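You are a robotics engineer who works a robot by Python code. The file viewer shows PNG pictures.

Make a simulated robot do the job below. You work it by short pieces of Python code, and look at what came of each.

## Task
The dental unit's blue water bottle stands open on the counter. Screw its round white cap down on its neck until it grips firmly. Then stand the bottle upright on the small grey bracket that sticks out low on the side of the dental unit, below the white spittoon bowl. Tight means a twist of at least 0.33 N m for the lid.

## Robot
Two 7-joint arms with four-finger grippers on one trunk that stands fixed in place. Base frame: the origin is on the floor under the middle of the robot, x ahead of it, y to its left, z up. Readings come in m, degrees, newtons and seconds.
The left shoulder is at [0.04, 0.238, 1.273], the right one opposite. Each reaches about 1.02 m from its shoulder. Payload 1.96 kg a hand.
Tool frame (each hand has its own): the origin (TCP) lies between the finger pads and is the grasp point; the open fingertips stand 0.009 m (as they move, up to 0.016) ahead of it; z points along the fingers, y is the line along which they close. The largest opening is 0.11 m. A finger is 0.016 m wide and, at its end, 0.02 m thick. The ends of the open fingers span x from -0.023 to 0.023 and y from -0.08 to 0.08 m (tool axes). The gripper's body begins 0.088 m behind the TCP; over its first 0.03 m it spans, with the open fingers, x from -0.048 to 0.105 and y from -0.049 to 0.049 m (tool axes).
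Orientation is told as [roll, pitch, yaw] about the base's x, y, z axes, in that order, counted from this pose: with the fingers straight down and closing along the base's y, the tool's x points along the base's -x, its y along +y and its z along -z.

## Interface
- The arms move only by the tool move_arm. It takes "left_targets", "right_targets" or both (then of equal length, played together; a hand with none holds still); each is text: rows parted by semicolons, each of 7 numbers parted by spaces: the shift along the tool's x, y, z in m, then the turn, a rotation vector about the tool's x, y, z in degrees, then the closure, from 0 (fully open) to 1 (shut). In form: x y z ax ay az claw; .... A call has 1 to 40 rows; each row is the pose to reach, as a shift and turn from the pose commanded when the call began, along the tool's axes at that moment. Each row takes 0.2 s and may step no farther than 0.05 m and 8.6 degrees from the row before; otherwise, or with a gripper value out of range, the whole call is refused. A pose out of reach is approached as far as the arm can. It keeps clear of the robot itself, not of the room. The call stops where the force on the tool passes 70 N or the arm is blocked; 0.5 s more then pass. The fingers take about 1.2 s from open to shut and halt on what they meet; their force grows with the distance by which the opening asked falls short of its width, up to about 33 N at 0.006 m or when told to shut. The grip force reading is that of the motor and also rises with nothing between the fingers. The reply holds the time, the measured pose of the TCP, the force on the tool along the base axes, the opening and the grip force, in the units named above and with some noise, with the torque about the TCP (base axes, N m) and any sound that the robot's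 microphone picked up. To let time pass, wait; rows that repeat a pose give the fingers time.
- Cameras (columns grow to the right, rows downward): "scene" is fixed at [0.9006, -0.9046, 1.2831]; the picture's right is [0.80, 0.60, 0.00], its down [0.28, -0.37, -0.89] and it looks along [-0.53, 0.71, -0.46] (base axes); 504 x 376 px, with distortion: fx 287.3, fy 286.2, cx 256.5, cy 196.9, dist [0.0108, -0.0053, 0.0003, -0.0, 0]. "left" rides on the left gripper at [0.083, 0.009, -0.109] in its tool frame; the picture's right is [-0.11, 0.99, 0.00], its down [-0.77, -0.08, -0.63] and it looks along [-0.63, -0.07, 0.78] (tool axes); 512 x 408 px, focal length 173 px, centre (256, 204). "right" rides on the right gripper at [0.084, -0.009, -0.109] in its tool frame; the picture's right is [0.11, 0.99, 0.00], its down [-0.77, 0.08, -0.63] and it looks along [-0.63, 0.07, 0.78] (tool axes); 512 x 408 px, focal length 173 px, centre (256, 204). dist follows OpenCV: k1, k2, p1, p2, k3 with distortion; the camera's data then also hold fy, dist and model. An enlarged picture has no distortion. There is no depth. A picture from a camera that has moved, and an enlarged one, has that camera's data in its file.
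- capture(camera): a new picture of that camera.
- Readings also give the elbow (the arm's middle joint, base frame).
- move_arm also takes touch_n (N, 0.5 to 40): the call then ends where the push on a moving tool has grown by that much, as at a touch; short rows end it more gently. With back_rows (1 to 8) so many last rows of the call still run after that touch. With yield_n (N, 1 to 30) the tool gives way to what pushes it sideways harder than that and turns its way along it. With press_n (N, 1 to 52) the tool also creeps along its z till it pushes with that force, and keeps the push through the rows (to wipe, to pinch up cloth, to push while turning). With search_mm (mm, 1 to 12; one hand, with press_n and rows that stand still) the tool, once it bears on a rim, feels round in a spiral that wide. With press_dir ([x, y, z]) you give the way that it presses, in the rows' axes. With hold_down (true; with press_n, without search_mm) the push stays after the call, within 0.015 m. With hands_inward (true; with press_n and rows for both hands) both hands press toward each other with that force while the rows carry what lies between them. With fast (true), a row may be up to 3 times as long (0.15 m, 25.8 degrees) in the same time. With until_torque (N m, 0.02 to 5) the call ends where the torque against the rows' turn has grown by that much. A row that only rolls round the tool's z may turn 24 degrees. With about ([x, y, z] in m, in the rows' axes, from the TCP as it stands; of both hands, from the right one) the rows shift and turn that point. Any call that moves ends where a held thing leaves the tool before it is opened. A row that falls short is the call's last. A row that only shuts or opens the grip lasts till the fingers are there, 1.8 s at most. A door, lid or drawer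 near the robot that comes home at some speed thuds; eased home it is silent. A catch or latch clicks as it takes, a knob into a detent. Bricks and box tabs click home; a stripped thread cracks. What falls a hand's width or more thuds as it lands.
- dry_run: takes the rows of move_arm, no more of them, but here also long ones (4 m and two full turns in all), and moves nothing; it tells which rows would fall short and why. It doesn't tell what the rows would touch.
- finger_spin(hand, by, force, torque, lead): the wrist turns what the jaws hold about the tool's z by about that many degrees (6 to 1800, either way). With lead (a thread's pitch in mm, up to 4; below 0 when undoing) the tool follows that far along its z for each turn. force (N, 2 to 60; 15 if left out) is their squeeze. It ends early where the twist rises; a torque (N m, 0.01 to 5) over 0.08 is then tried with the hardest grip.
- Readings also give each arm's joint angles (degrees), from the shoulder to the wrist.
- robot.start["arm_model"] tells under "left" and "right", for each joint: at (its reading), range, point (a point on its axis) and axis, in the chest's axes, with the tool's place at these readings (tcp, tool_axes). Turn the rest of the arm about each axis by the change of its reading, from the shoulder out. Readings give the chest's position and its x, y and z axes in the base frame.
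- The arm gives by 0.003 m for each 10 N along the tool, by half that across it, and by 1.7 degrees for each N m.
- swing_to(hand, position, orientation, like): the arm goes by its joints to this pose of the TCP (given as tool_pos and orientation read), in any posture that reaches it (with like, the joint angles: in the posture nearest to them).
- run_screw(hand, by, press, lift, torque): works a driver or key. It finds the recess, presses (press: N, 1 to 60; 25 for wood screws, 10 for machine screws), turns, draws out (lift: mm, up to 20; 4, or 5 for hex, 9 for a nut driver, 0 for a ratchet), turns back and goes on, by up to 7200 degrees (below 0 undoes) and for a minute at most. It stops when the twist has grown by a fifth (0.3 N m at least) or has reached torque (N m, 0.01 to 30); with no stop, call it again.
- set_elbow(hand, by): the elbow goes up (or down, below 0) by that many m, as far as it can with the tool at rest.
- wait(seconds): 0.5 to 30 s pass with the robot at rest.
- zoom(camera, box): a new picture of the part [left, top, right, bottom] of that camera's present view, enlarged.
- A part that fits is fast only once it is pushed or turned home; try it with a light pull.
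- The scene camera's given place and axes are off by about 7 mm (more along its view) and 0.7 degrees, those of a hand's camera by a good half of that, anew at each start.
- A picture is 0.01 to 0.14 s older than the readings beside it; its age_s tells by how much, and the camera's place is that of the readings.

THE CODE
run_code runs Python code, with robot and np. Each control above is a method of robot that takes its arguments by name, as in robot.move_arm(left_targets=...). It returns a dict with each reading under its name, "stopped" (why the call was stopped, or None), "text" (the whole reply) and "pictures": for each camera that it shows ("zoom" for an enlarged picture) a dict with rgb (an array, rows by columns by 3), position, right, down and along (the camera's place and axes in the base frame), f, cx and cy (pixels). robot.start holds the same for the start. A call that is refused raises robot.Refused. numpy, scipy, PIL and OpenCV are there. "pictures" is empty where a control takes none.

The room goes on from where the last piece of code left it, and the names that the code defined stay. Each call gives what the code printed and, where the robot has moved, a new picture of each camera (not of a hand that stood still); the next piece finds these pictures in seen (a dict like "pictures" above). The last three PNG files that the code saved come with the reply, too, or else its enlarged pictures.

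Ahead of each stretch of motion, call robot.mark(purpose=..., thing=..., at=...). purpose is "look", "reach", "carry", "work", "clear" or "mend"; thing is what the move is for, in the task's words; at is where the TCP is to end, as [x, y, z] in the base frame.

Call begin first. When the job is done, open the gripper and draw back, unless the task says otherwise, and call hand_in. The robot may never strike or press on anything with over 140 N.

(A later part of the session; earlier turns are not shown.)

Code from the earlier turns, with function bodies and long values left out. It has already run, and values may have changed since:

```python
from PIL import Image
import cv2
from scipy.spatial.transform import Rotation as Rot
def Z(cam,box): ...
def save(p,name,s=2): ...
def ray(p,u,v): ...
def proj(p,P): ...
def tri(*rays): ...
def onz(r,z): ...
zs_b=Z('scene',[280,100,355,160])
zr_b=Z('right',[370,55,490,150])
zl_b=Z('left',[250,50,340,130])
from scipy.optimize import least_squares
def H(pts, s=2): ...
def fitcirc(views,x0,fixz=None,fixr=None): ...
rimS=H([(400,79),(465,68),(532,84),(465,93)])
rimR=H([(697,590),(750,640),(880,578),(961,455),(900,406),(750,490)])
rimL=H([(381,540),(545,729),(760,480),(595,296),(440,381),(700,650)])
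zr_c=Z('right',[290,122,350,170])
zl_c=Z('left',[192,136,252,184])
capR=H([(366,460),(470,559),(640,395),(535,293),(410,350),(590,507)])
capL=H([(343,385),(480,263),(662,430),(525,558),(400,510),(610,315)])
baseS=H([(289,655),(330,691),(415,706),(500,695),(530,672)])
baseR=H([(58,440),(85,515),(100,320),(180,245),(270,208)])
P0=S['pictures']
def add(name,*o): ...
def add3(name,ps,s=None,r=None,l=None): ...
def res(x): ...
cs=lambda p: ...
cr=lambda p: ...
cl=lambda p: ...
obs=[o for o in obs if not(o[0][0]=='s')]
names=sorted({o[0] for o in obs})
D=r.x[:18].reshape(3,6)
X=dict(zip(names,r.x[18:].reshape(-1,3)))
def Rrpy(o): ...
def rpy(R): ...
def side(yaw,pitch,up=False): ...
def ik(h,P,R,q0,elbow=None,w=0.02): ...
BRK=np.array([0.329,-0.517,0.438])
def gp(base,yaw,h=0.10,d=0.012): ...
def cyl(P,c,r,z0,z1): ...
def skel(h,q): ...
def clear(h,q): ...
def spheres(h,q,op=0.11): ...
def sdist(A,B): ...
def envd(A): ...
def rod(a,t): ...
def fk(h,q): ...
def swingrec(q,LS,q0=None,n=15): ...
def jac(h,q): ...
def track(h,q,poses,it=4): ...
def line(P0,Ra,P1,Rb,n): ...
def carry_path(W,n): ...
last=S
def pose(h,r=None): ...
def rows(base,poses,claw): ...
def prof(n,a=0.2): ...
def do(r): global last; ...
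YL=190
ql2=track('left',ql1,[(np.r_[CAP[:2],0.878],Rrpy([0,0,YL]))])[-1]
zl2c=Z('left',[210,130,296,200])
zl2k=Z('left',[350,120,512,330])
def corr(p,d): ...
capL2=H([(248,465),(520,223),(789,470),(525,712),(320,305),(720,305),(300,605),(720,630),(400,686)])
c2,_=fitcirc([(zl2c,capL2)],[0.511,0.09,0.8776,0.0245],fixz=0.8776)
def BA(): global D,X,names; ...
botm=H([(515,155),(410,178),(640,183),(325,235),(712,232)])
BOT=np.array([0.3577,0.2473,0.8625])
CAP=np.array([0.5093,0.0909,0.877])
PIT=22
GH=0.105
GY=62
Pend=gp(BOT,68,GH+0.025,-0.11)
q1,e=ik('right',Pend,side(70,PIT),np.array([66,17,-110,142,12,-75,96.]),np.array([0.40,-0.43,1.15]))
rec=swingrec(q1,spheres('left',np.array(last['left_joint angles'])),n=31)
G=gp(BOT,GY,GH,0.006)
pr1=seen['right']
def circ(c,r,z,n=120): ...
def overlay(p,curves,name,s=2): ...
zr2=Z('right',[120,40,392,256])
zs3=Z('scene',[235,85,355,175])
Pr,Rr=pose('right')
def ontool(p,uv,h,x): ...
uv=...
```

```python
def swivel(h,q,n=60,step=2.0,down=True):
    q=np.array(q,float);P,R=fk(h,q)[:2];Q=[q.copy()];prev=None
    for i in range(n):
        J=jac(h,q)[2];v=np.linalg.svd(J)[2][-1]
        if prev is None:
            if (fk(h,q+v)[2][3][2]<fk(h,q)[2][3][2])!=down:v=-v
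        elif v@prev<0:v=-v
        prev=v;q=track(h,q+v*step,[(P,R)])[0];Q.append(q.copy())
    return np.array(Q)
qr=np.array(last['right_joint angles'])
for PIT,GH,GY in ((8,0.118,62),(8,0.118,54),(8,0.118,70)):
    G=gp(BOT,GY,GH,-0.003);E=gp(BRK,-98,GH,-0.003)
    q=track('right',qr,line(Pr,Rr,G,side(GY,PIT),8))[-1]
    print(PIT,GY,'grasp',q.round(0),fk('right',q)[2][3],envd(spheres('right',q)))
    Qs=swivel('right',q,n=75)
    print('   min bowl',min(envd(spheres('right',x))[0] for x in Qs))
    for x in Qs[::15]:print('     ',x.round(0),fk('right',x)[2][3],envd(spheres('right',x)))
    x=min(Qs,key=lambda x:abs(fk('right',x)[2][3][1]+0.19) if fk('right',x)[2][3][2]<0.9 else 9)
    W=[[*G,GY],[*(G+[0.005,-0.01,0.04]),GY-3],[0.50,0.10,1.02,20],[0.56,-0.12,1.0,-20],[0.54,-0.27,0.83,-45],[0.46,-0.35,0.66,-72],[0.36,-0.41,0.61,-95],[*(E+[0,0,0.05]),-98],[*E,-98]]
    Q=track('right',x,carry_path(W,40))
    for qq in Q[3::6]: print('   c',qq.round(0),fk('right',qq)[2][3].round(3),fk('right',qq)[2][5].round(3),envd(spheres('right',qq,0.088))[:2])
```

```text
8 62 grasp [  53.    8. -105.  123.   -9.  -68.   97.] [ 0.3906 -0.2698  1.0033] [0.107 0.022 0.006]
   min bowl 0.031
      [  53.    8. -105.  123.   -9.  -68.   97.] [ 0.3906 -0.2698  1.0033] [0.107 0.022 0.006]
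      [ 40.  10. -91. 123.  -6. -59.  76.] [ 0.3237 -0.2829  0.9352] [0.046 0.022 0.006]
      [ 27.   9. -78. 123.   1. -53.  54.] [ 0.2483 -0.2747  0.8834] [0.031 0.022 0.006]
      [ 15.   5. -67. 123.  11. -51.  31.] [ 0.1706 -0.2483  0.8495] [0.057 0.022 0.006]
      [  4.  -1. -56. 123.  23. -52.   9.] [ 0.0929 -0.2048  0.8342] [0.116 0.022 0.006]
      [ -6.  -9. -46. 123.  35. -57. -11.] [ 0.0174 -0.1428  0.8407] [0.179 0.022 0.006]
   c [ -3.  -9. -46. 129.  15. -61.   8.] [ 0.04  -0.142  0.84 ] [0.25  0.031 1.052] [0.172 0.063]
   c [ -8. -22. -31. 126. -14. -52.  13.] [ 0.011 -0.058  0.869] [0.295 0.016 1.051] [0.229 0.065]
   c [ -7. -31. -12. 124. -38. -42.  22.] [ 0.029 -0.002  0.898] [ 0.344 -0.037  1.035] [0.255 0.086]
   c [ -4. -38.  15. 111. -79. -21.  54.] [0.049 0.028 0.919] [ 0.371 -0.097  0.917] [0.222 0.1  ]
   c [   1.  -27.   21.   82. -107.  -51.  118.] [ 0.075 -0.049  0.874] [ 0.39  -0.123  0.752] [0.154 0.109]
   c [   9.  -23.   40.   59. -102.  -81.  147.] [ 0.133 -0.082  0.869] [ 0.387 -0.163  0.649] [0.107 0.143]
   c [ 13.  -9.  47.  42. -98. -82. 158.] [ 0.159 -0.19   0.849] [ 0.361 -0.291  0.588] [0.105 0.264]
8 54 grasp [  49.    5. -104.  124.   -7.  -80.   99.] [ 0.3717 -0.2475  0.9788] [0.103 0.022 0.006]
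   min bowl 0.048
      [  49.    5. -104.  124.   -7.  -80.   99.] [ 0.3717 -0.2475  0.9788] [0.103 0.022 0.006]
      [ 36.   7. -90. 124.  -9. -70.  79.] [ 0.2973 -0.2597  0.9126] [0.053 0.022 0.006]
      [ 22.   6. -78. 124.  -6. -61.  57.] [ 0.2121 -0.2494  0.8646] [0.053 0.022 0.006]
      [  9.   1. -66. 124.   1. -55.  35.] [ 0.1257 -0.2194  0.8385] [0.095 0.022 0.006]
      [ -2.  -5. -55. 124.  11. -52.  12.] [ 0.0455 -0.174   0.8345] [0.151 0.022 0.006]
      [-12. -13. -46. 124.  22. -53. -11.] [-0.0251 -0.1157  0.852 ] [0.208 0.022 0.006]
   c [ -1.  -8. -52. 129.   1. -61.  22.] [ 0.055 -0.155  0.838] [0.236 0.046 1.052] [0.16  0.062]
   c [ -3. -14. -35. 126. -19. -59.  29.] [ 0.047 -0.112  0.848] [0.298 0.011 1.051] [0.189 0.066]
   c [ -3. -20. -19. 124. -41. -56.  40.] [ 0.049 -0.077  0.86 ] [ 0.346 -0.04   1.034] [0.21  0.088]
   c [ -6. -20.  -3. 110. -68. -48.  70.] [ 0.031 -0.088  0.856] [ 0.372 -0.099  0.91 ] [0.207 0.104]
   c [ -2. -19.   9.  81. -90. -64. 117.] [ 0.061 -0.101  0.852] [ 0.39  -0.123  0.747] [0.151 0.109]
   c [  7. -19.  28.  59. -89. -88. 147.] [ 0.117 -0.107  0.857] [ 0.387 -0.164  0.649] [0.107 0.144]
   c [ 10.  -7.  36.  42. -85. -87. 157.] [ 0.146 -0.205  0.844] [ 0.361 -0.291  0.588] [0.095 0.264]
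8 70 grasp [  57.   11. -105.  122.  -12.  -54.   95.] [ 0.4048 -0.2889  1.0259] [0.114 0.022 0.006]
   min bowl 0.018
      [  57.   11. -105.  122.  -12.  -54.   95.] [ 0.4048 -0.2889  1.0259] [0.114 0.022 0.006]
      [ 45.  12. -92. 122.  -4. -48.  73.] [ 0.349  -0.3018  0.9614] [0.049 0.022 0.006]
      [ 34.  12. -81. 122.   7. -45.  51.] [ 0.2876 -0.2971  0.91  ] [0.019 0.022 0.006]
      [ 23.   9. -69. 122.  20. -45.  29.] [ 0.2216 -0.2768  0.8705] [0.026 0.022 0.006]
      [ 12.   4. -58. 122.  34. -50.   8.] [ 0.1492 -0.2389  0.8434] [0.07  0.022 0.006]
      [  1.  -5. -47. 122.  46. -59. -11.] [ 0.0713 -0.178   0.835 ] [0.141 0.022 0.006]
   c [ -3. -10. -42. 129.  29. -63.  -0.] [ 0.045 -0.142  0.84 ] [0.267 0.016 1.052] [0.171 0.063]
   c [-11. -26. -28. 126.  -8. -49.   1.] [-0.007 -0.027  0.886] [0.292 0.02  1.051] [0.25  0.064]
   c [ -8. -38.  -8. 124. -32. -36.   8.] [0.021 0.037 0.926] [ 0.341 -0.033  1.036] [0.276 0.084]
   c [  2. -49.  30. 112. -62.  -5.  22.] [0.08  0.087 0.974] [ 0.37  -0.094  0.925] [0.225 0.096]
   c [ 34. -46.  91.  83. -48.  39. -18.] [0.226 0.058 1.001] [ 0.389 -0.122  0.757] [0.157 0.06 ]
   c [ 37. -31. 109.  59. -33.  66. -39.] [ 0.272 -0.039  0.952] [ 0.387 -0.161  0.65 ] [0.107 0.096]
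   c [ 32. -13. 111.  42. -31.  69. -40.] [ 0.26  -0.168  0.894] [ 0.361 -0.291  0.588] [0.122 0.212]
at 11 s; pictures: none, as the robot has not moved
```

```python
PIT=9;GH=0.118;GY=54
G=gp(BOT,GY,GH,-0.003)
Pr,Rr=pose('right');Pl,Rl=pose('left')
s=prof(11,0.3);pr_=[];pl_=[]
d0=BOT[:2]-Pr[:2];b0=np.linalg.norm(d0);a0=np.degrees(np.arctan2(d0[1],d0[0]))
CG=np.r_[CAP[:2],0.8785]
for t in s:
    u=min(1,t/0.85)
    pr_.append((gp(BOT,a0+(GY-a0)*u,(Pr[2]-BOT[2])*(1-t)+GH*t,-(b0+(0.003-b0)*t)),side(70+(GY-70)*u,22+(PIT-22)*u)))
    pl_.append((Pl+(CG-Pl)*t,Rrpy([0,0,YL])))
Q=track('right',qr,pr_)
for q in Q[1::3]:print(q.round(0),envd(spheres('right',q)))
tr=rows((Pr,Rr),pr_,0);tl=rows((Pl,Rl),pl_,0.38*np.minimum(1,s*1.6))
dr=robot.dry_run(left_targets=tl,right_targets=tr)['text'];print(dr)
if dr.startswith('every'):
    robot.mark(purpose='reach',thing='blue water bottle and its round white cap',at=G.tolist())
    do(robot.move_arm(left_targets=tl,right_targets=tr))
    print(G,CG)
    if not last['stopped'] and np.linalg.norm(pose('right')[0]-G)<0.003 and np.linalg.norm(last['right_contact_force'])<3 and np.linalg.norm(last['left_contact_force'])<5:
        do(robot.move_arm(left_targets='0 0 0 0 0 0 1',right_targets='0 0 0 0 0 0 1'))
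```

```text
[  63.   17. -109.  140.   10.  -72.   93.] [0.125 0.101 0.056]
[  56.   12. -106.  135.    4.  -79.   96.] [0.102 0.071 0.03 ]
[  50.    7. -104.  127.   -5.  -82.   99.] [0.097 0.031 0.011]
[  50.    5. -104.  124.   -5.  -81.   99.] [0.108 0.024 0.005]
every row is in reach
time: 13.7
left_tool_pos: [0.5111, 0.0912, 0.8782]
left_orientation: [-0.3, -0.2, -170.0]
left_contact_force: [-0.2, 0.1, 0.2]
left_torque: [0.01, 0.0, 0.0]
left_opening: 0.0688
left_finger_force: 2.4
left_joint angles: [79.6, 27.7, -102.3, 107.9, -131.6, 92.1, 65.4]
left_elbow: [0.4384, 0.4175, 1.1923]
right_tool_pos: [0.356, 0.2452, 0.9814]
right_orientation: [0.3, -81.1, 53.2]
right_contact_force: [-0.8, 0.1, -0.2]
right_torque: [0.0, 0.0, 0.0]
right_opening: 0.1098
right_finger_force: 0.0
right_joint angles: [49.9, 4.8, -103.7, 124.0, -5.4, -81.8, 99.7]
right_elbow: [0.3759, -0.2439, 0.9831]
left joints allow a turn about the tool's z of: [250.0, -130.0]
right joints allow a turn about the tool's z of: [160.0, -340.0]
chest position: [0.0005, -0.0007, 1.2738]
chest axes: [[1.0, 0.0, -0.0001], [0.0, 1.0, 0.0], [0.0001, 0.0, 1.0]]
[0.3559 0.2449 0.9805] [0.5093 0.0909 0.8785]
time: 15.1
left_tool_pos: [0.5116, 0.0907, 0.8797]
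left_orientation: [-0.4, -0.3, -170.0]
left_contact_force: [0.6, 0.4, 3.1]
left_mean force: [-0.14, -0.05, 1.19]
left_torque: [0.03, 0.06, 0.0]
left_opening: 0.0402
left_finger_force: 33.2
left_joint angles: [79.6, 27.8, -102.2, 107.9, -131.4, 92.2, 65.2]
left_elbow: [0.4384, 0.4175, 1.1923]
right_tool_pos: [0.3565, 0.2449, 0.9812]
right_orientation: [0.0, -81.2, 53.8]
right_contact_force: [0.9, 0.0, 0.8]
right_mean force: [0.15, 0.11, 0.14]
right_torque: [0.0, -0.01, -0.02]
right_opening: 0.0859
right_finger_force: 30.2
right_joint angles: [49.9, 4.9, -103.7, 123.9, -5.5, -81.7, 99.6]
right_elbow: [0.3738, -0.2441, 0.9802]
left joints allow a turn about the tool's z of: [250.0, -130.0]
right joints allow a turn about the tool's z of: [160.0, -340.0]
chest position: [0.0003, -0.0007, 1.2738]
chest axes: [[1.0, 0.0, 0.0], [0.0, 1.0, 0.0], [0.0, 0.0, 1.0]]
at 15 s; pictures: scene, right, left
```

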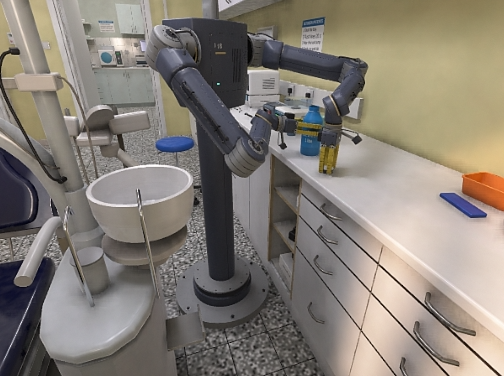

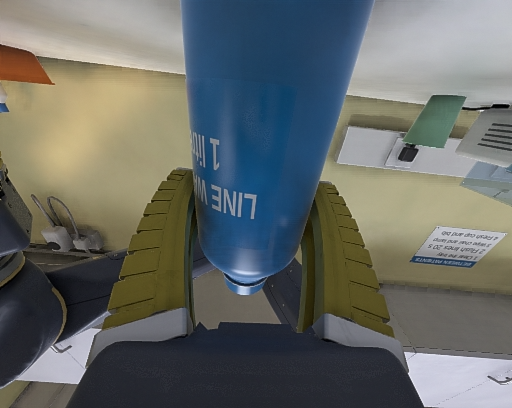

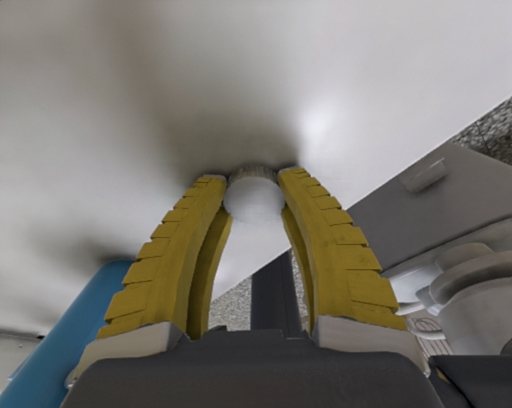

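```python
L2=last
zl3=Z('left',[200,145,306,230]);overlay(cl(zl3),[circ(CAP,0.0245,0.877),circ(CAP,0.025,0.8625)],'a.png')
zs4=Z('scene',[265,95,375,180]);overlay(cs(zs4),[circ(BOT,0.044,z) for z in (0.865,1.005)]+[circ(BOT,0.022,1.068),circ(CAP,0.0245,0.877,40)],'b.png')
zr3=Z('right',[190,220,300,308]);overlay(cr(zr3),[circ(BOT,0.0435,1.005),circ(BOT,0.022,1.068)],'c.png')
```

```text
at 15 s; pictures: a.png, b.png, c.png
```

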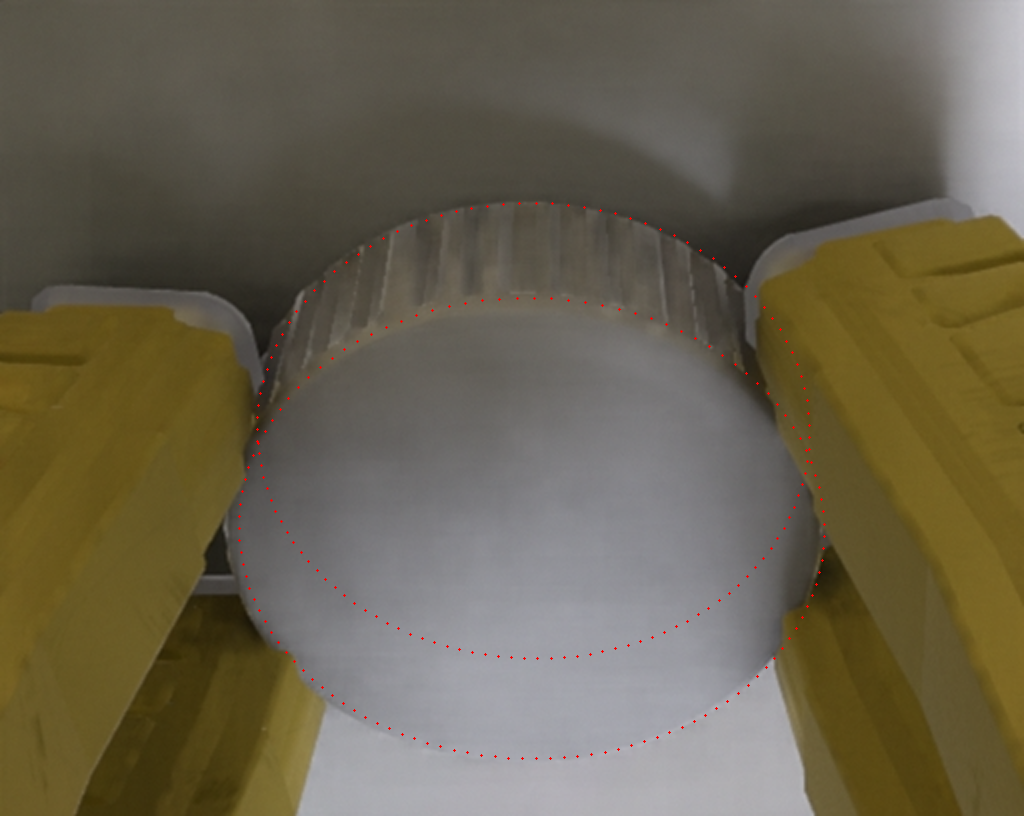

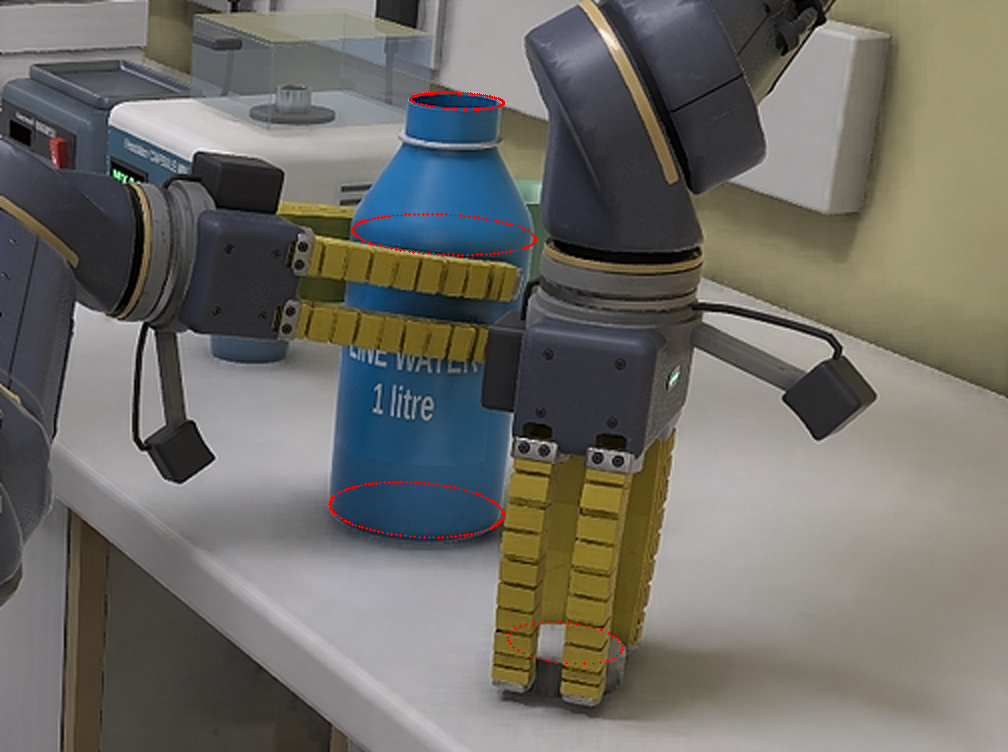

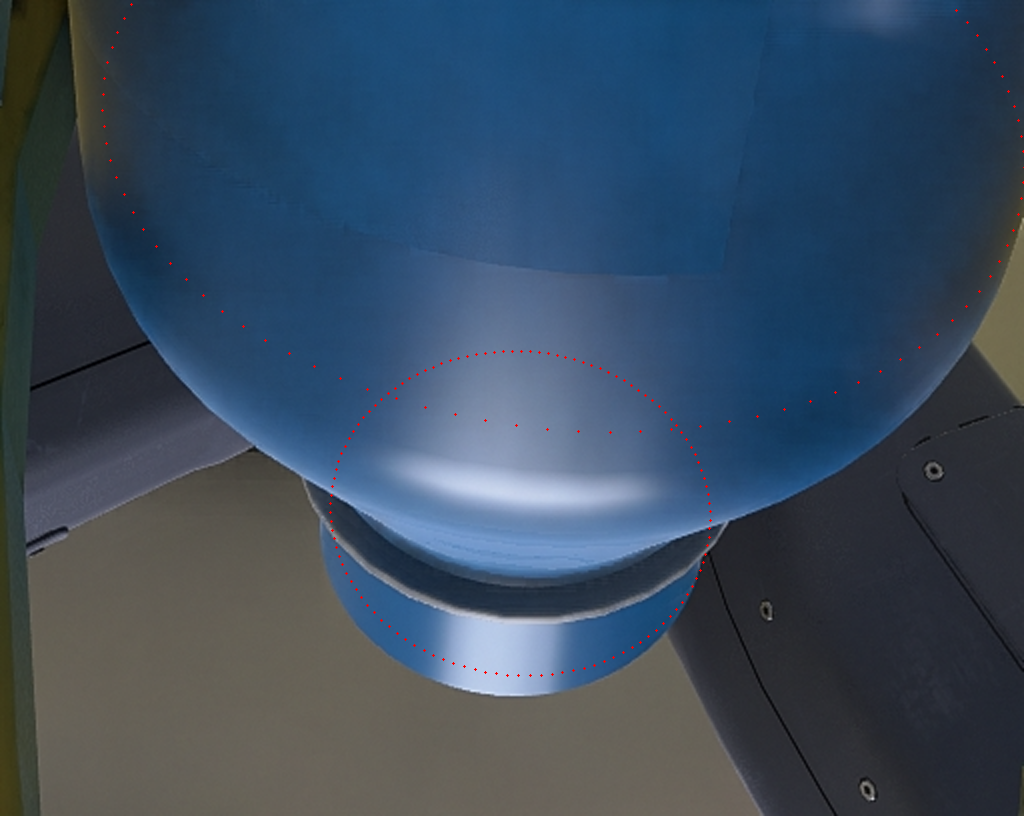

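```python
ql=np.array(last['left_joint angles']);qr=np.array(last['right_joint angles'])
Pl,Rl=pose('left');Pr,Rr=pose('right')
for B in ([0.357,0.247],[0.385,0.255],[0.40,0.265],[0.41,0.25]):
    B=np.array(B)
    ps=line(Pl,Rl,np.r_[Pl[:2],1.1],Rrpy([0,0,230]),8)+line(np.r_[Pl[:2],1.1],Rrpy([0,0,230]),np.r_[B,1.071],Rrpy([0,0,270]),8)
    q=track('left',ql,ps)[-1]
    print(B,q.round(0),fk('left',q)[2][3],robot.dry_run(left_targets=rows((Pl,Rl),ps,1))['text'])
    q=track('right',qr,line(Pr,Rr,Pr+np.r_[B-BOT[:2],0],Rr,4))[-1];Qs=swivel('right',q,n=75)
    print('   right',q.round(0),'min bowl',min(envd(spheres('right',x))[0] for x in Qs))
```

```text
[0.357 0.247] [  86.   56.  -79.  144. -125.  118.  138.] [0.314  0.5872 1.2597] left hand would fall short: row 16 (row 16: joint 4 at its end (1 is at the shoulder); short by 0.005 m and 1.0 degrees; no clear posture reaches the last pose from here; it does with the tool turned by [0.0, 15.0, 0.0] degrees about the base axes)
   right [  50.    5. -104.  124.   -6.  -81.  100.] min bowl 0.05
[0.385 0.255] [  87.   57.  -81.  140. -126.  118.  133.] [0.3104 0.5901 1.2634] every row is in reach
   right [  53.    5. -103.  121.   -5.  -77.  101.] min bowl 0.055
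[0.4   0.265] [  87.   58.  -82.  137. -126.  117.  130.] [0.3041 0.5949 1.2659] every row is in reach
   right [  54.    4. -102.  118.   -5.  -75.  101.] min bowl 0.063
[0.41 0.25] [  87.   55.  -82.  135. -126.  117.  131.] [0.321  0.5817 1.2648] every row is in reach
   right [  55.    7. -102.  119.   -6.  -74.  101.] min bowl 0.05
at 15 s; pictures: scene
```

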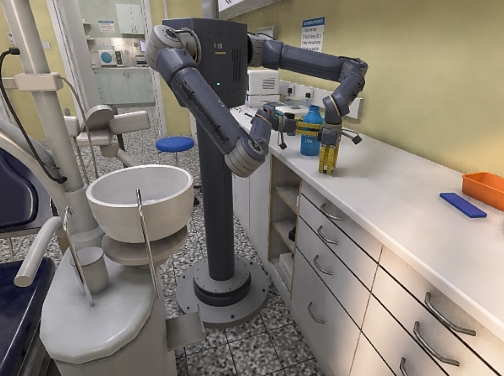

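```python
nw=np.array([0.558,0.830,0])
def onplane(r,n,c):o,d=r;return o+d*(c-o@n)/(d@n)
w=[onz(ray(cl(P0['left']),u,v),0.862)@nw for u,v in [(512,98),(380,200)]];print('wall',w)
b=[onplane(ray(cr(pr1),u,v),nw,np.mean(w)) for u,v in [(388,268),(512,247)]];print('cupboard underside back',b)
print('front',[onz(ray(cr(pr1),u,v),b[0][2])@nw for u,v in [(392,315),(512,283)]])
print('cups',onz(ray(cs(P0['scene']),291,134),0.862))
NB=np.array([0.395,0.256,0.8625])
ps=line(Pl,Rl,np.r_[Pl[:2],1.1],Rrpy([0,0,230]),8)+line(np.r_[Pl[:2],1.1],Rrpy([0,0,230]),np.r_[NB[:2],1.08],Rrpy([0,0,280]),8)
q=track('left',ql,ps)[-1]
for x in track('left',q,[(np.r_[NB[:2],1.08],Rrpy([0,0,280-a])) for a in range(0,361,10)])[::6]:print(x.round(0),fk('left',x)[2][3],fk('left',x)[2][3]@nw)
```

```text
wall [np.float64(0.8566362315513949), np.float64(0.8559861239370781)]
cupboard underside back [array([-0.3486,  1.2661,  1.6206]), array([-1.7038,  2.1772,  1.5879])]
front [np.float64(0.5698623861732134), np.float64(0.5726763749658419)]
cups [0.1211 0.4798 0.862 ]
[  87.   56.  -79.  138. -126.  120.  141.] [0.3128 0.5882 1.2637] 0.6627806229749504
[  94.   57.  -88.  138. -121.  112.   84.] [0.3099 0.5901 1.2922] 0.6627201098244591
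[ 100.   57.  -96.  138. -118.  106.   27.] [0.3075 0.5897 1.3176] 0.6610231366796643
[ 106.   56. -103.  138. -115.  101.  -31.] [0.3053 0.5876 1.341 ] 0.6580854824618712
[ 111.   55. -109.  138. -112.   96.  -89.] [0.3033 0.5841 1.3631] 0.6540797209953214
[ 116.   54. -115.  138. -110.   91. -148.] [0.3015 0.5793 1.3843] 0.6490820259122541
[ 120.   53. -121.  138. -108.   87. -206.] [0.2999 0.5733 1.4048] 0.6431475733751522
at 15 s; pictures: none, as the robot has not moved
```

```python
def bez(C,t):
    C=np.array(C,float)
    while len(C)>1:C=C[:-1]*(1-t)+C[1:]*t
    return C[0]
def bezlen(C,s):
    T=np.linspace(0,1,200);P=np.array([bez(C,t) for t in T]);L=np.r_[0,np.cumsum(np.linalg.norm(np.diff(P,axis=0),axis=1))]
    return [bez(C,np.interp(x*L[-1],L,T)) for x in s]
YS=285;n=17;s=prof(n,0.25)
HV=np.r_[NB[:2],1.108]
pl_=[(p,Rrpy([0,0,190+(YS-190)*t])) for p,t in zip(bezlen([Pl,Pl+[0,0,0.2],[0.43,0.205,1.175],HV],s),s)]
dB=np.r_[NB[:2]-BOT[:2],0]
ux=np.r_[0,0,0,0,0,0.04,0.15,0.32,0.5,0.68,0.85,0.96,1,1,1,1,1]
uz=np.r_[0,0,0,0.3,0.7,1,1,1,1,1,1,0.85,0.55,0.25,0,0,0]*0.009
pr_=[(Pr+dB*a+[0,0,b],Rr) for a,b in zip(ux,uz)]
QL=track('left',ql,pl_);QR=track('right',qr,pr_);B0=BOT.copy();m=[]
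for a,b,u in zip(QL,QR,ux):
    BOT=B0+dB*u;A=spheres('left',a,0.05);m.append((envd(A)[2],sdist(A,spheres('right',b,0.088))))
BOT=B0;print(np.array(m).T.round(3))
tl=rows((Pl,Rl),pl_,1);tr=rows((Pr,Rr),pr_,1)
dr=robot.dry_run(left_targets=tl,right_targets=tr)['text'];print(dr)
if dr.startswith('every') and np.min(m)>0.015:
    robot.mark(purpose='carry',thing='round white cap',at=HV.tolist())
    do(robot.move_arm(left_targets=tl,right_targets=tr));BOT=NB.copy()
```

```text
[[0.077 0.082 0.09  0.102 0.113 0.106 0.095 0.08  0.071 0.056 0.044 0.042
  0.043 0.039 0.032 0.027 0.025]
 [0.095 0.096 0.095 0.092 0.088 0.081 0.07  0.06  0.056 0.06  0.069 0.073
  0.076 0.076 0.073 0.069 0.068]]
every row is in reach
time: 19.0
left_tool_pos: [0.393, 0.2547, 1.1068]
left_orientation: [0.0, -0.1, -74.8]
left_contact_force: [-0.1, -0.5, 0.2]
left_torque: [0.0, -0.03, 0.0]
left_opening: 0.0408
left_finger_force: 32.9
left_joint angles: [88.0, 55.8, -75.3, 137.5, -124.1, 123.7, 144.5]
left_elbow: [0.3163, 0.5856, 1.2719]
right_tool_pos: [0.3929, 0.2537, 0.9802]
right_orientation: [0.0, -81.2, 53.8]
right_contact_force: [0.1, 0.9, -3.6]
right_torque: [-0.02, 0.01, 0.0]
right_opening: 0.0859
right_finger_force: 30.3
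right_joint angles: [53.3, 5.2, -102.5, 119.9, -5.1, -76.3, 100.7]
right_elbow: [0.3949, -0.2462, 1.0016]
left joints allow a turn about the tool's z of: [330.0, -50.0]
right joints allow a turn about the tool's z of: [160.0, -340.0]
chest position: [0.0005, -0.0007, 1.2738]
chest axes: [[1.0, 0.0, -0.0001], [0.0, 1.0, 0.0], [0.0001, 0.0, 1.0]]
at 19 s; pictures: scene, right, left
```

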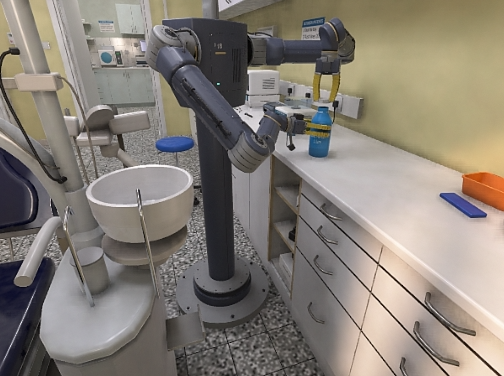

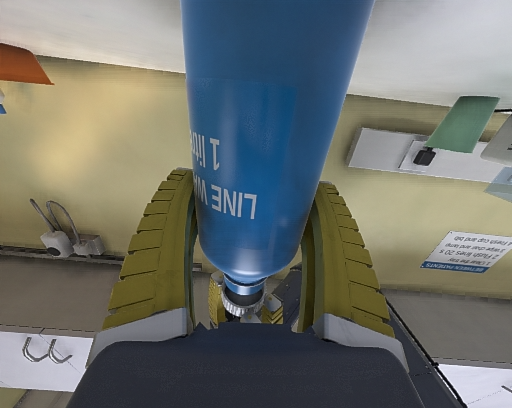

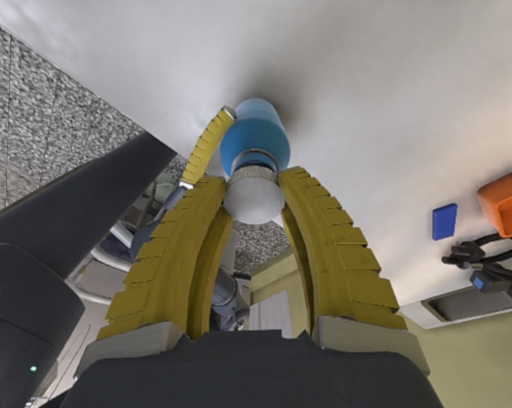

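```python
L3=last
zl4=Z('left',[200,140,306,225]);save(zl4,'a.png')
zs5=Z('scene',[295,80,355,125]);save(zs5,'b.png')
zr4=Z('right',[202,258,288,326]);save(zr4,'c.png')
```

```text
at 19 s; pictures: a.png, b.png, c.png
```

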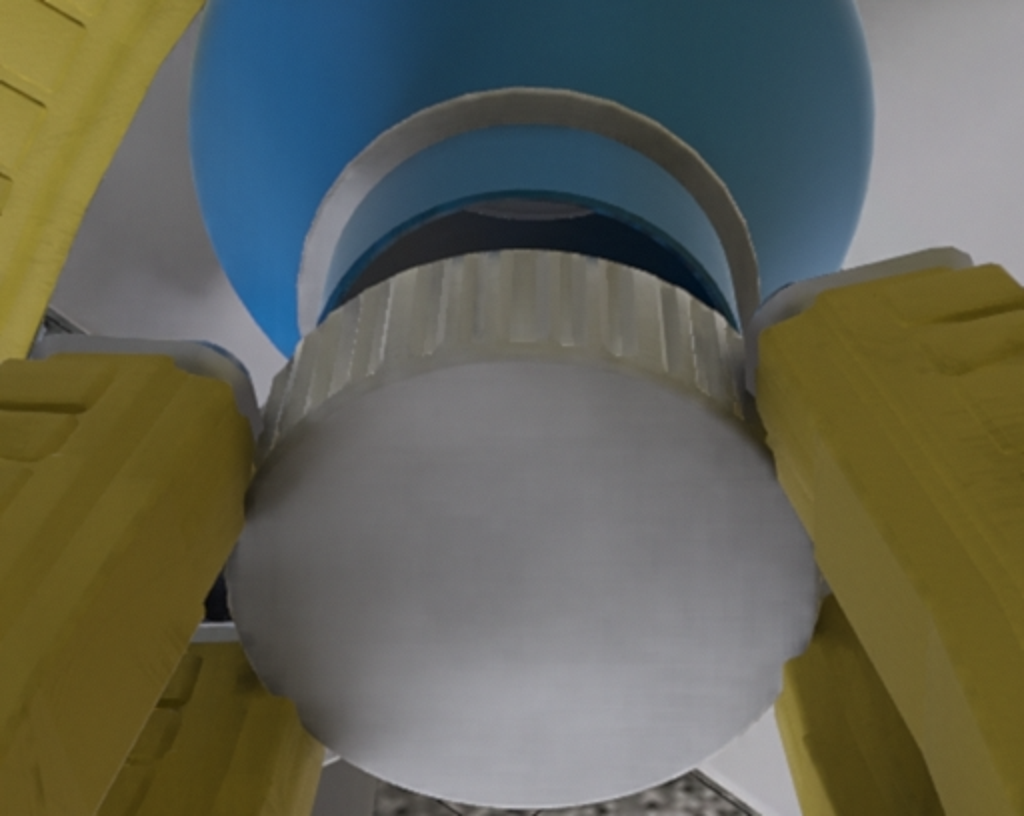

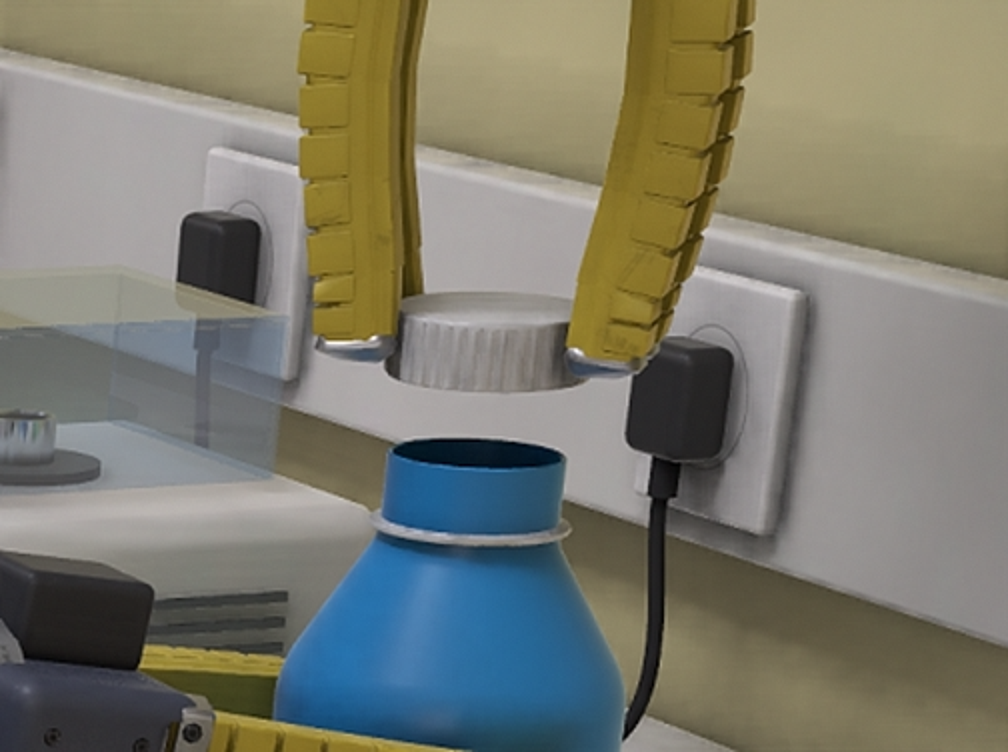

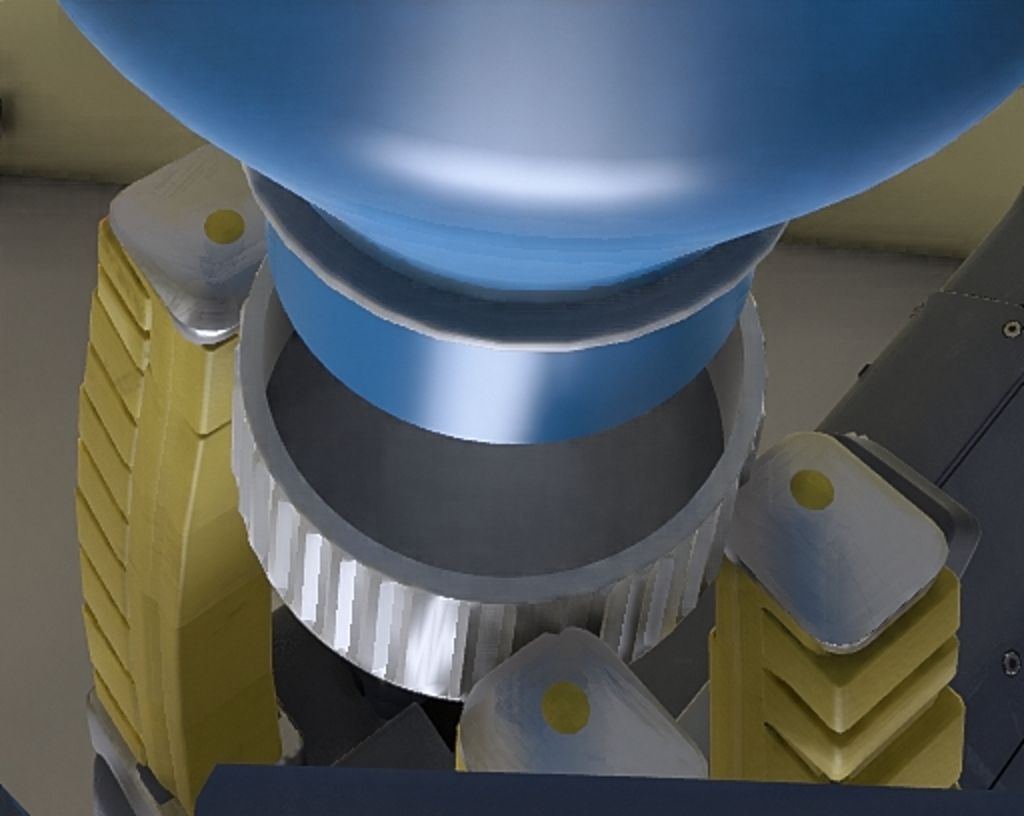

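```python
nS=H([(388,452),(460,438),(567,457),(490,471)])
nR=H([(272,280),(300,338),(400,418),(510,444),(620,424),(710,364),(748,297)])
nL=H([(320,315),(380,240),(450,201),(530,189),(620,207),(690,255),(735,320)])
cS=H([(385,367),(420,386),(490,393),(560,388)])
cR=H([(238,380),(252,460),(305,540),(400,588),(490,603),(610,583),(720,500),(766,390),(757,320)])
cL=H([(295,347),(360,294),(440,260),(525,249),(610,260),(690,292),(740,330)])
tL=H([(226,570),(245,650),(340,757),(430,795),(530,808),(640,793),(760,720),(820,580)])
tS=H([(490,291),(420,296),(560,297)])
rn,e=fitcirc([(cs(zs5),nS),(cr(zr4),nR),(cl(zl4),nL)],[0.394,0.255,1.068,0.022]);print('neck',rn,e)
rc,e=fitcirc([(cs(zs5),cS),(cr(zr4),cR),(cl(zl4),cL)],[0.394,0.255,1.09,0.025]);print('cap bottom',rc,e)
rt,e=fitcirc([(cs(zs5),tS),(cl(zl4),tL)],[0.394,0.255,1.105,0.025]);print('cap top',rt,e)
for nm,p,a,b in (('S',cs(zs5),nS,cS),('R',cr(zr4),nR,cR),('L',cl(zl4),nL,cL)):
    x=fitcirc([(p,a)],rn,fixz=rn[2])[0];y=fitcirc([(p,b)],rc,fixz=rc[2])[0];print(nm,x,y,(x-y)[:2])
print(pose('left')[0])
zs6=Z('scene',[265,90,375,172]);overlay(cs(zs6),[circ(rn,0.0435,z) for z in (0.865,1.005)]+[circ(rn,0.022,rn[2])],'b.png')
```

```text
neck [0.3945 0.253  1.0682 0.0217] [-0.1  0.   0.6  0.3 -0.1 -0.   0.3  0.2  0.2 -0.2 -0.2  0.5 -0.1 -0.1
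 -0.2 -0.2 -0.3  0. ]
cap bottom [0.3944 0.2534 1.0869 0.0246] [ 0.4  0.2  0.2 -0.4  0.2 -0.4 -0.7  0.3  0.7  0.5  0.  -0.6 -0.2  0.6
 -0.  -0.3 -0.4 -0.3 -0.   0.2]
cap top [0.3943 0.2531 1.1031 0.0251] [ 0.2 -0.6  0.4  0.1 -0.1  0.  -0.1 -0.1  0.2  0.1 -0.1]
S [ 0.3951  0.2526 -0.0986  0.022 ] [0.3932 0.2512 1.0869 0.0237] [0.0019 0.0013]
R [0.3948 0.2535 1.0682 0.0221] [0.3948 0.2538 1.0869 0.0249] [-0.0001 -0.0003]
L [0.3944 0.2522 1.0682 0.0222] [0.3947 0.2512 1.0775 0.0264] [-0.0003  0.001 ]
[0.393  0.2547 1.1068]
at 19 s; pictures: b.png
```

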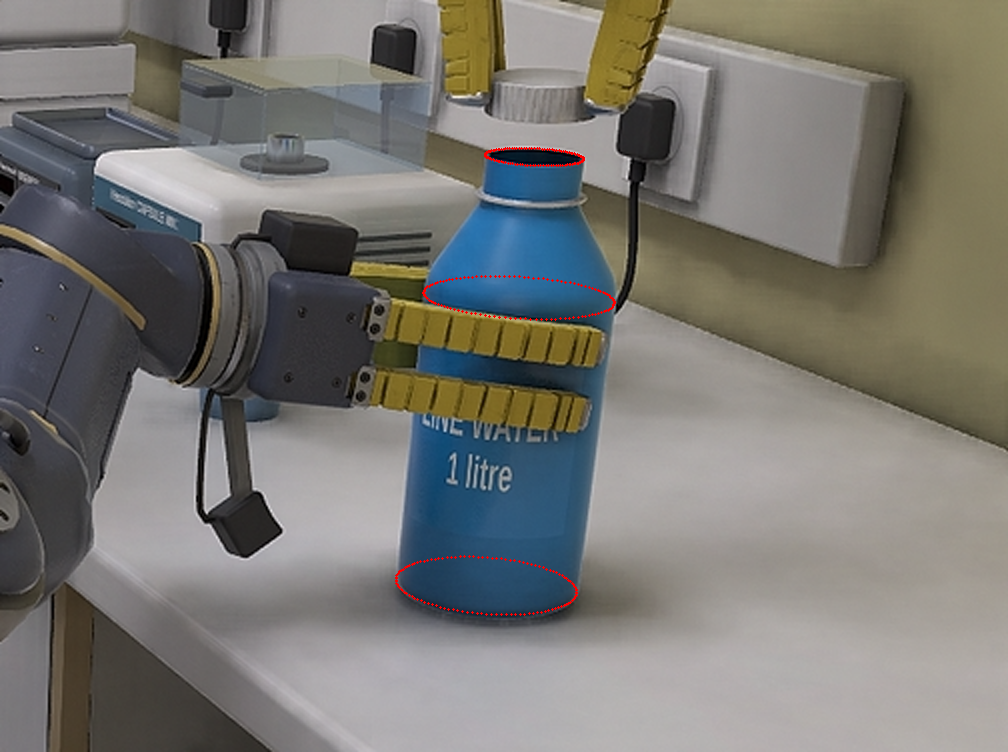

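```python
for z in (1.088,1.090,1.092):
    a,b,c=[onz(ray(cr(zr4),u/2,v/2),z) for u,v in [(224,226),(566,707),(812,489)]];print(z,(a+c)/2,np.linalg.norm(b-c))
Pl,Rl=pose('left')
dz=np.r_[np.arange(0.004,0.0161,0.004),np.arange(0.018,0.0361,0.002)]
off=np.array([0.0002,-0.0002,0])
ps=[(Pl+off*min(1,d/0.012)-[0,0,d],Rl) for d in dz]
robot.mark(purpose='carry',thing='round white cap',at=[0.3932,0.2545,1.078])
do(robot.move_arm(left_targets=rows((Pl,Rl),ps,1),touch_n=4))
zl5=Z('left',[200,140,306,225]);save(zl5,'a.png')
zs7=Z('scene',[295,80,355,125]);save(zs7,'b.png')
zr5=Z('right',[202,258,288,326]);save(zr5,'c.png')
```

```text
1.088 [0.3939 0.2535 1.088 ] 0.029158493910927268
1.09 [0.3947 0.2546 1.09  ] 0.02948650105011232
1.092 [0.3954 0.2558 1.092 ] 0.02981450818929736
time: 21.0
left_tool_pos: [0.3944, 0.2558, 1.087]
left_orientation: [0.0, -0.1, -74.8]
left_contact_force: [0.7, 0.4, 0.9]
left_torque: [-0.03, -0.02, 0.01]
left_opening: 0.0401
left_finger_force: 32.6
left_joint angles: [85.7, 56.1, -76.2, 137.9, -126.1, 122.0, 145.0]
left_elbow: [0.3147, 0.5886, 1.258]
right_tool_pos: [0.3928, 0.2537, 0.9802]
right_orientation: [0.0, -81.2, 53.8]
right_contact_force: [0.0, -0.6, -4.2]
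right_torque: [0.04, -0.02, 0.0]
right_opening: 0.0859
right_finger_force: 30.5
right_joint angles: [53.3, 5.2, -102.5, 119.9, -5.2, -76.2, 100.7]
right_elbow: [0.3949, -0.2462, 1.0016]
left joints allow a turn about the tool's z of: [330.0, -50.0]
chest position: [0.0005, -0.0006, 1.2738]
chest axes: [[1.0, 0.0, -0.0001], [0.0, 1.0, 0.0], [0.0001, 0.0, 1.0]]
stopped in row 8 (left hand): the force on the tool changed by as much as was asked; the commanded pose now lies on the row's line, as far along as the tool got
at 21 s; pictures: scene, left, a.png, b.png, c.png
```

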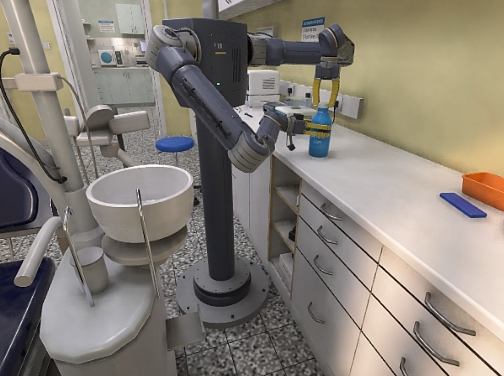

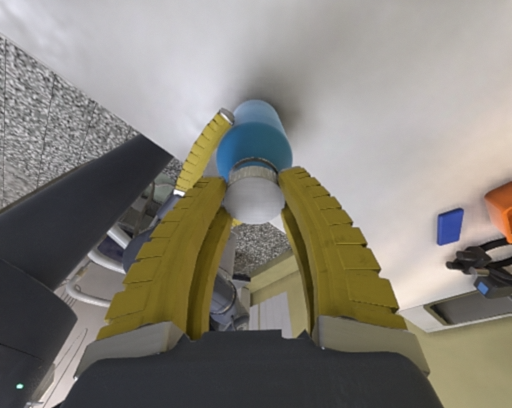

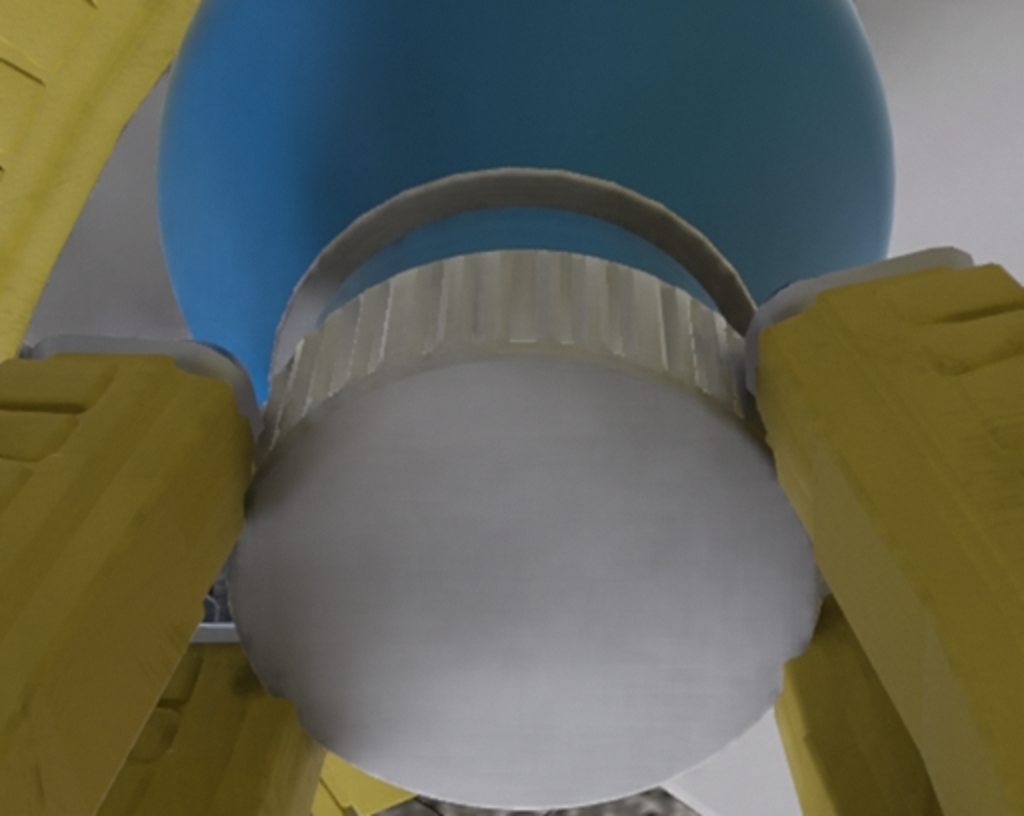

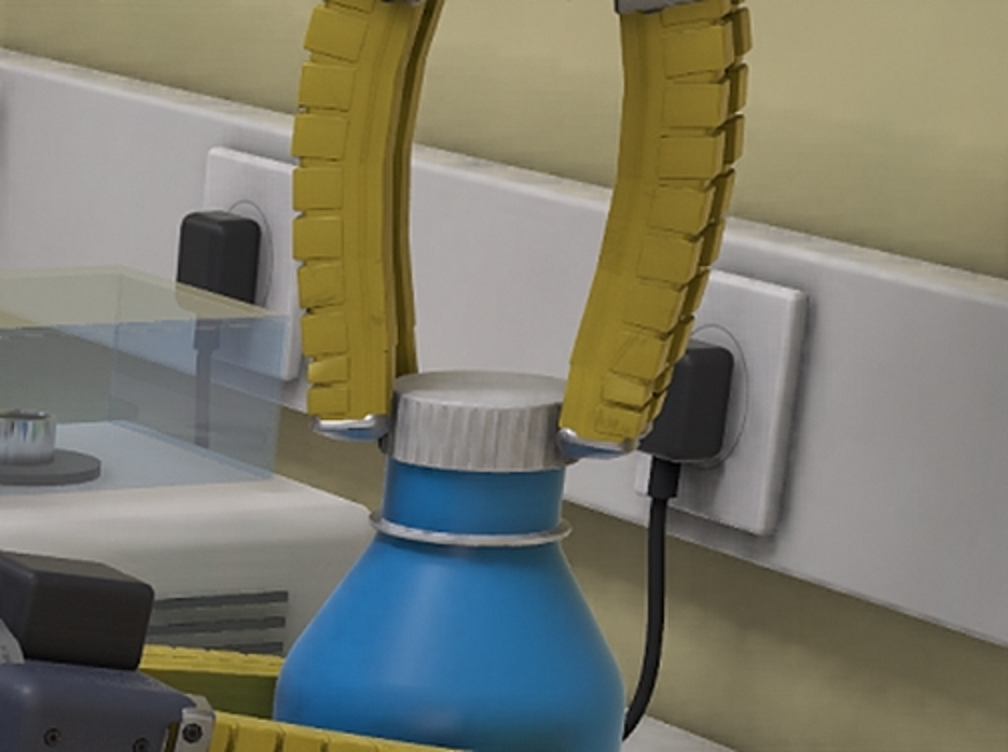

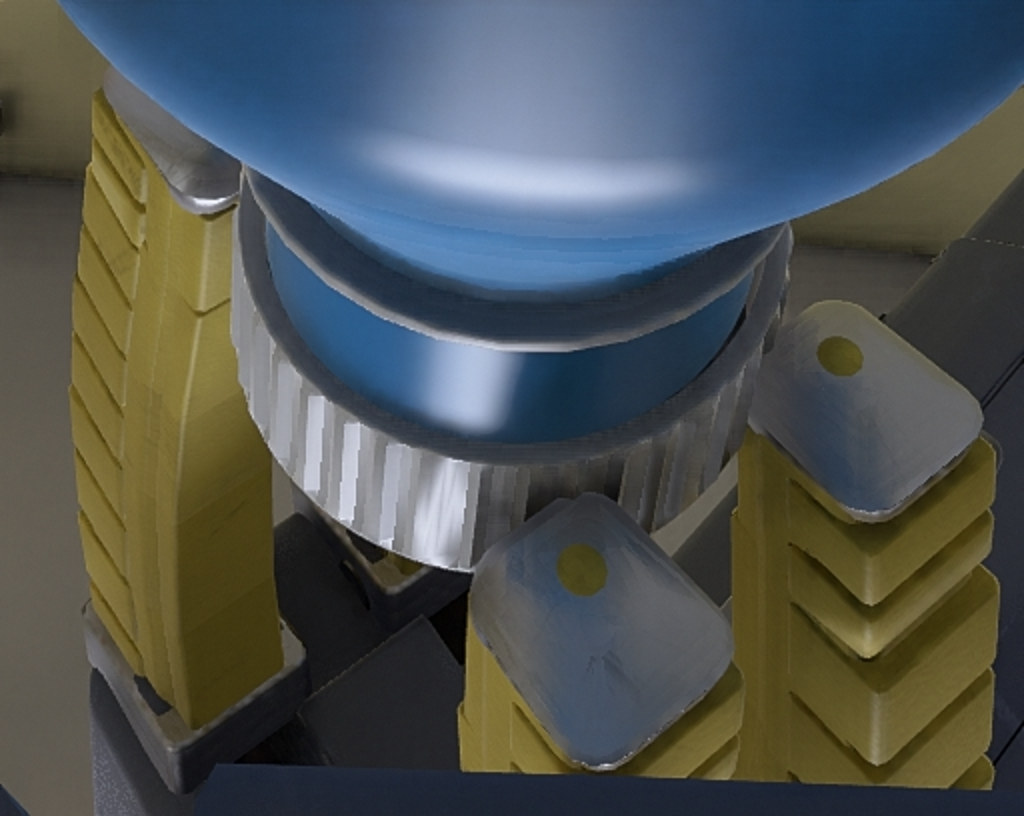

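```python
Pl,Rl=pose('left');off=np.array([-0.0012,-0.0014,0])
ps=[(Pl+off*t,Rl) for t in (0.5,1,1,1,1,1)]
robot.mark(purpose='work',thing='round white cap',at=[0.3932,0.2545,1.079])
do(robot.move_arm(left_targets=rows((Pl,Rl),ps,1),press_n=4))
zs7=Z('scene',[295,80,355,125]);save(zs7,'b.png')
zr5=Z('right',[202,258,288,326]);save(zr5,'c.png')
```

```text
time: 22.5
left_tool_pos: [0.393, 0.2559, 1.0805]
left_orientation: [0.0, -0.1, -74.8]
left_contact_force: [0.2, 0.4, 0.7]
left_mean force: [0.13, 0.02, -0.25]
left_torque: [0.04, 0.0, 0.05]
left_opening: 0.0401
left_finger_force: 32.3
left_joint angles: [84.9, 56.0, -76.5, 138.2, -126.8, 121.6, 145.6]
left_elbow: [0.3151, 0.5865, 1.2602]
right_tool_pos: [0.3928, 0.2538, 0.9802]
right_orientation: [-0.1, -81.2, 53.9]
right_contact_force: [0.0, 0.2, -4.1]
right_mean force: [0.16, 0.17, -4.39]
right_torque: [0.01, -0.01, 0.01]
right_opening: 0.0859
right_finger_force: 30.1
right_joint angles: [53.3, 5.2, -102.5, 119.9, -5.1, -76.3, 100.7]
right_elbow: [0.3949, -0.2462, 1.0016]
left joints allow a turn about the tool's z of: [330.0, -50.0]
chest position: [0.0005, -0.0006, 1.2738]
chest axes: [[1.0, 0.0, 0.0], [0.0, 1.0, -0.0001], [0.0, 0.0001, 1.0]]
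at 22 s; pictures: scene, left, b.png, c.png
```

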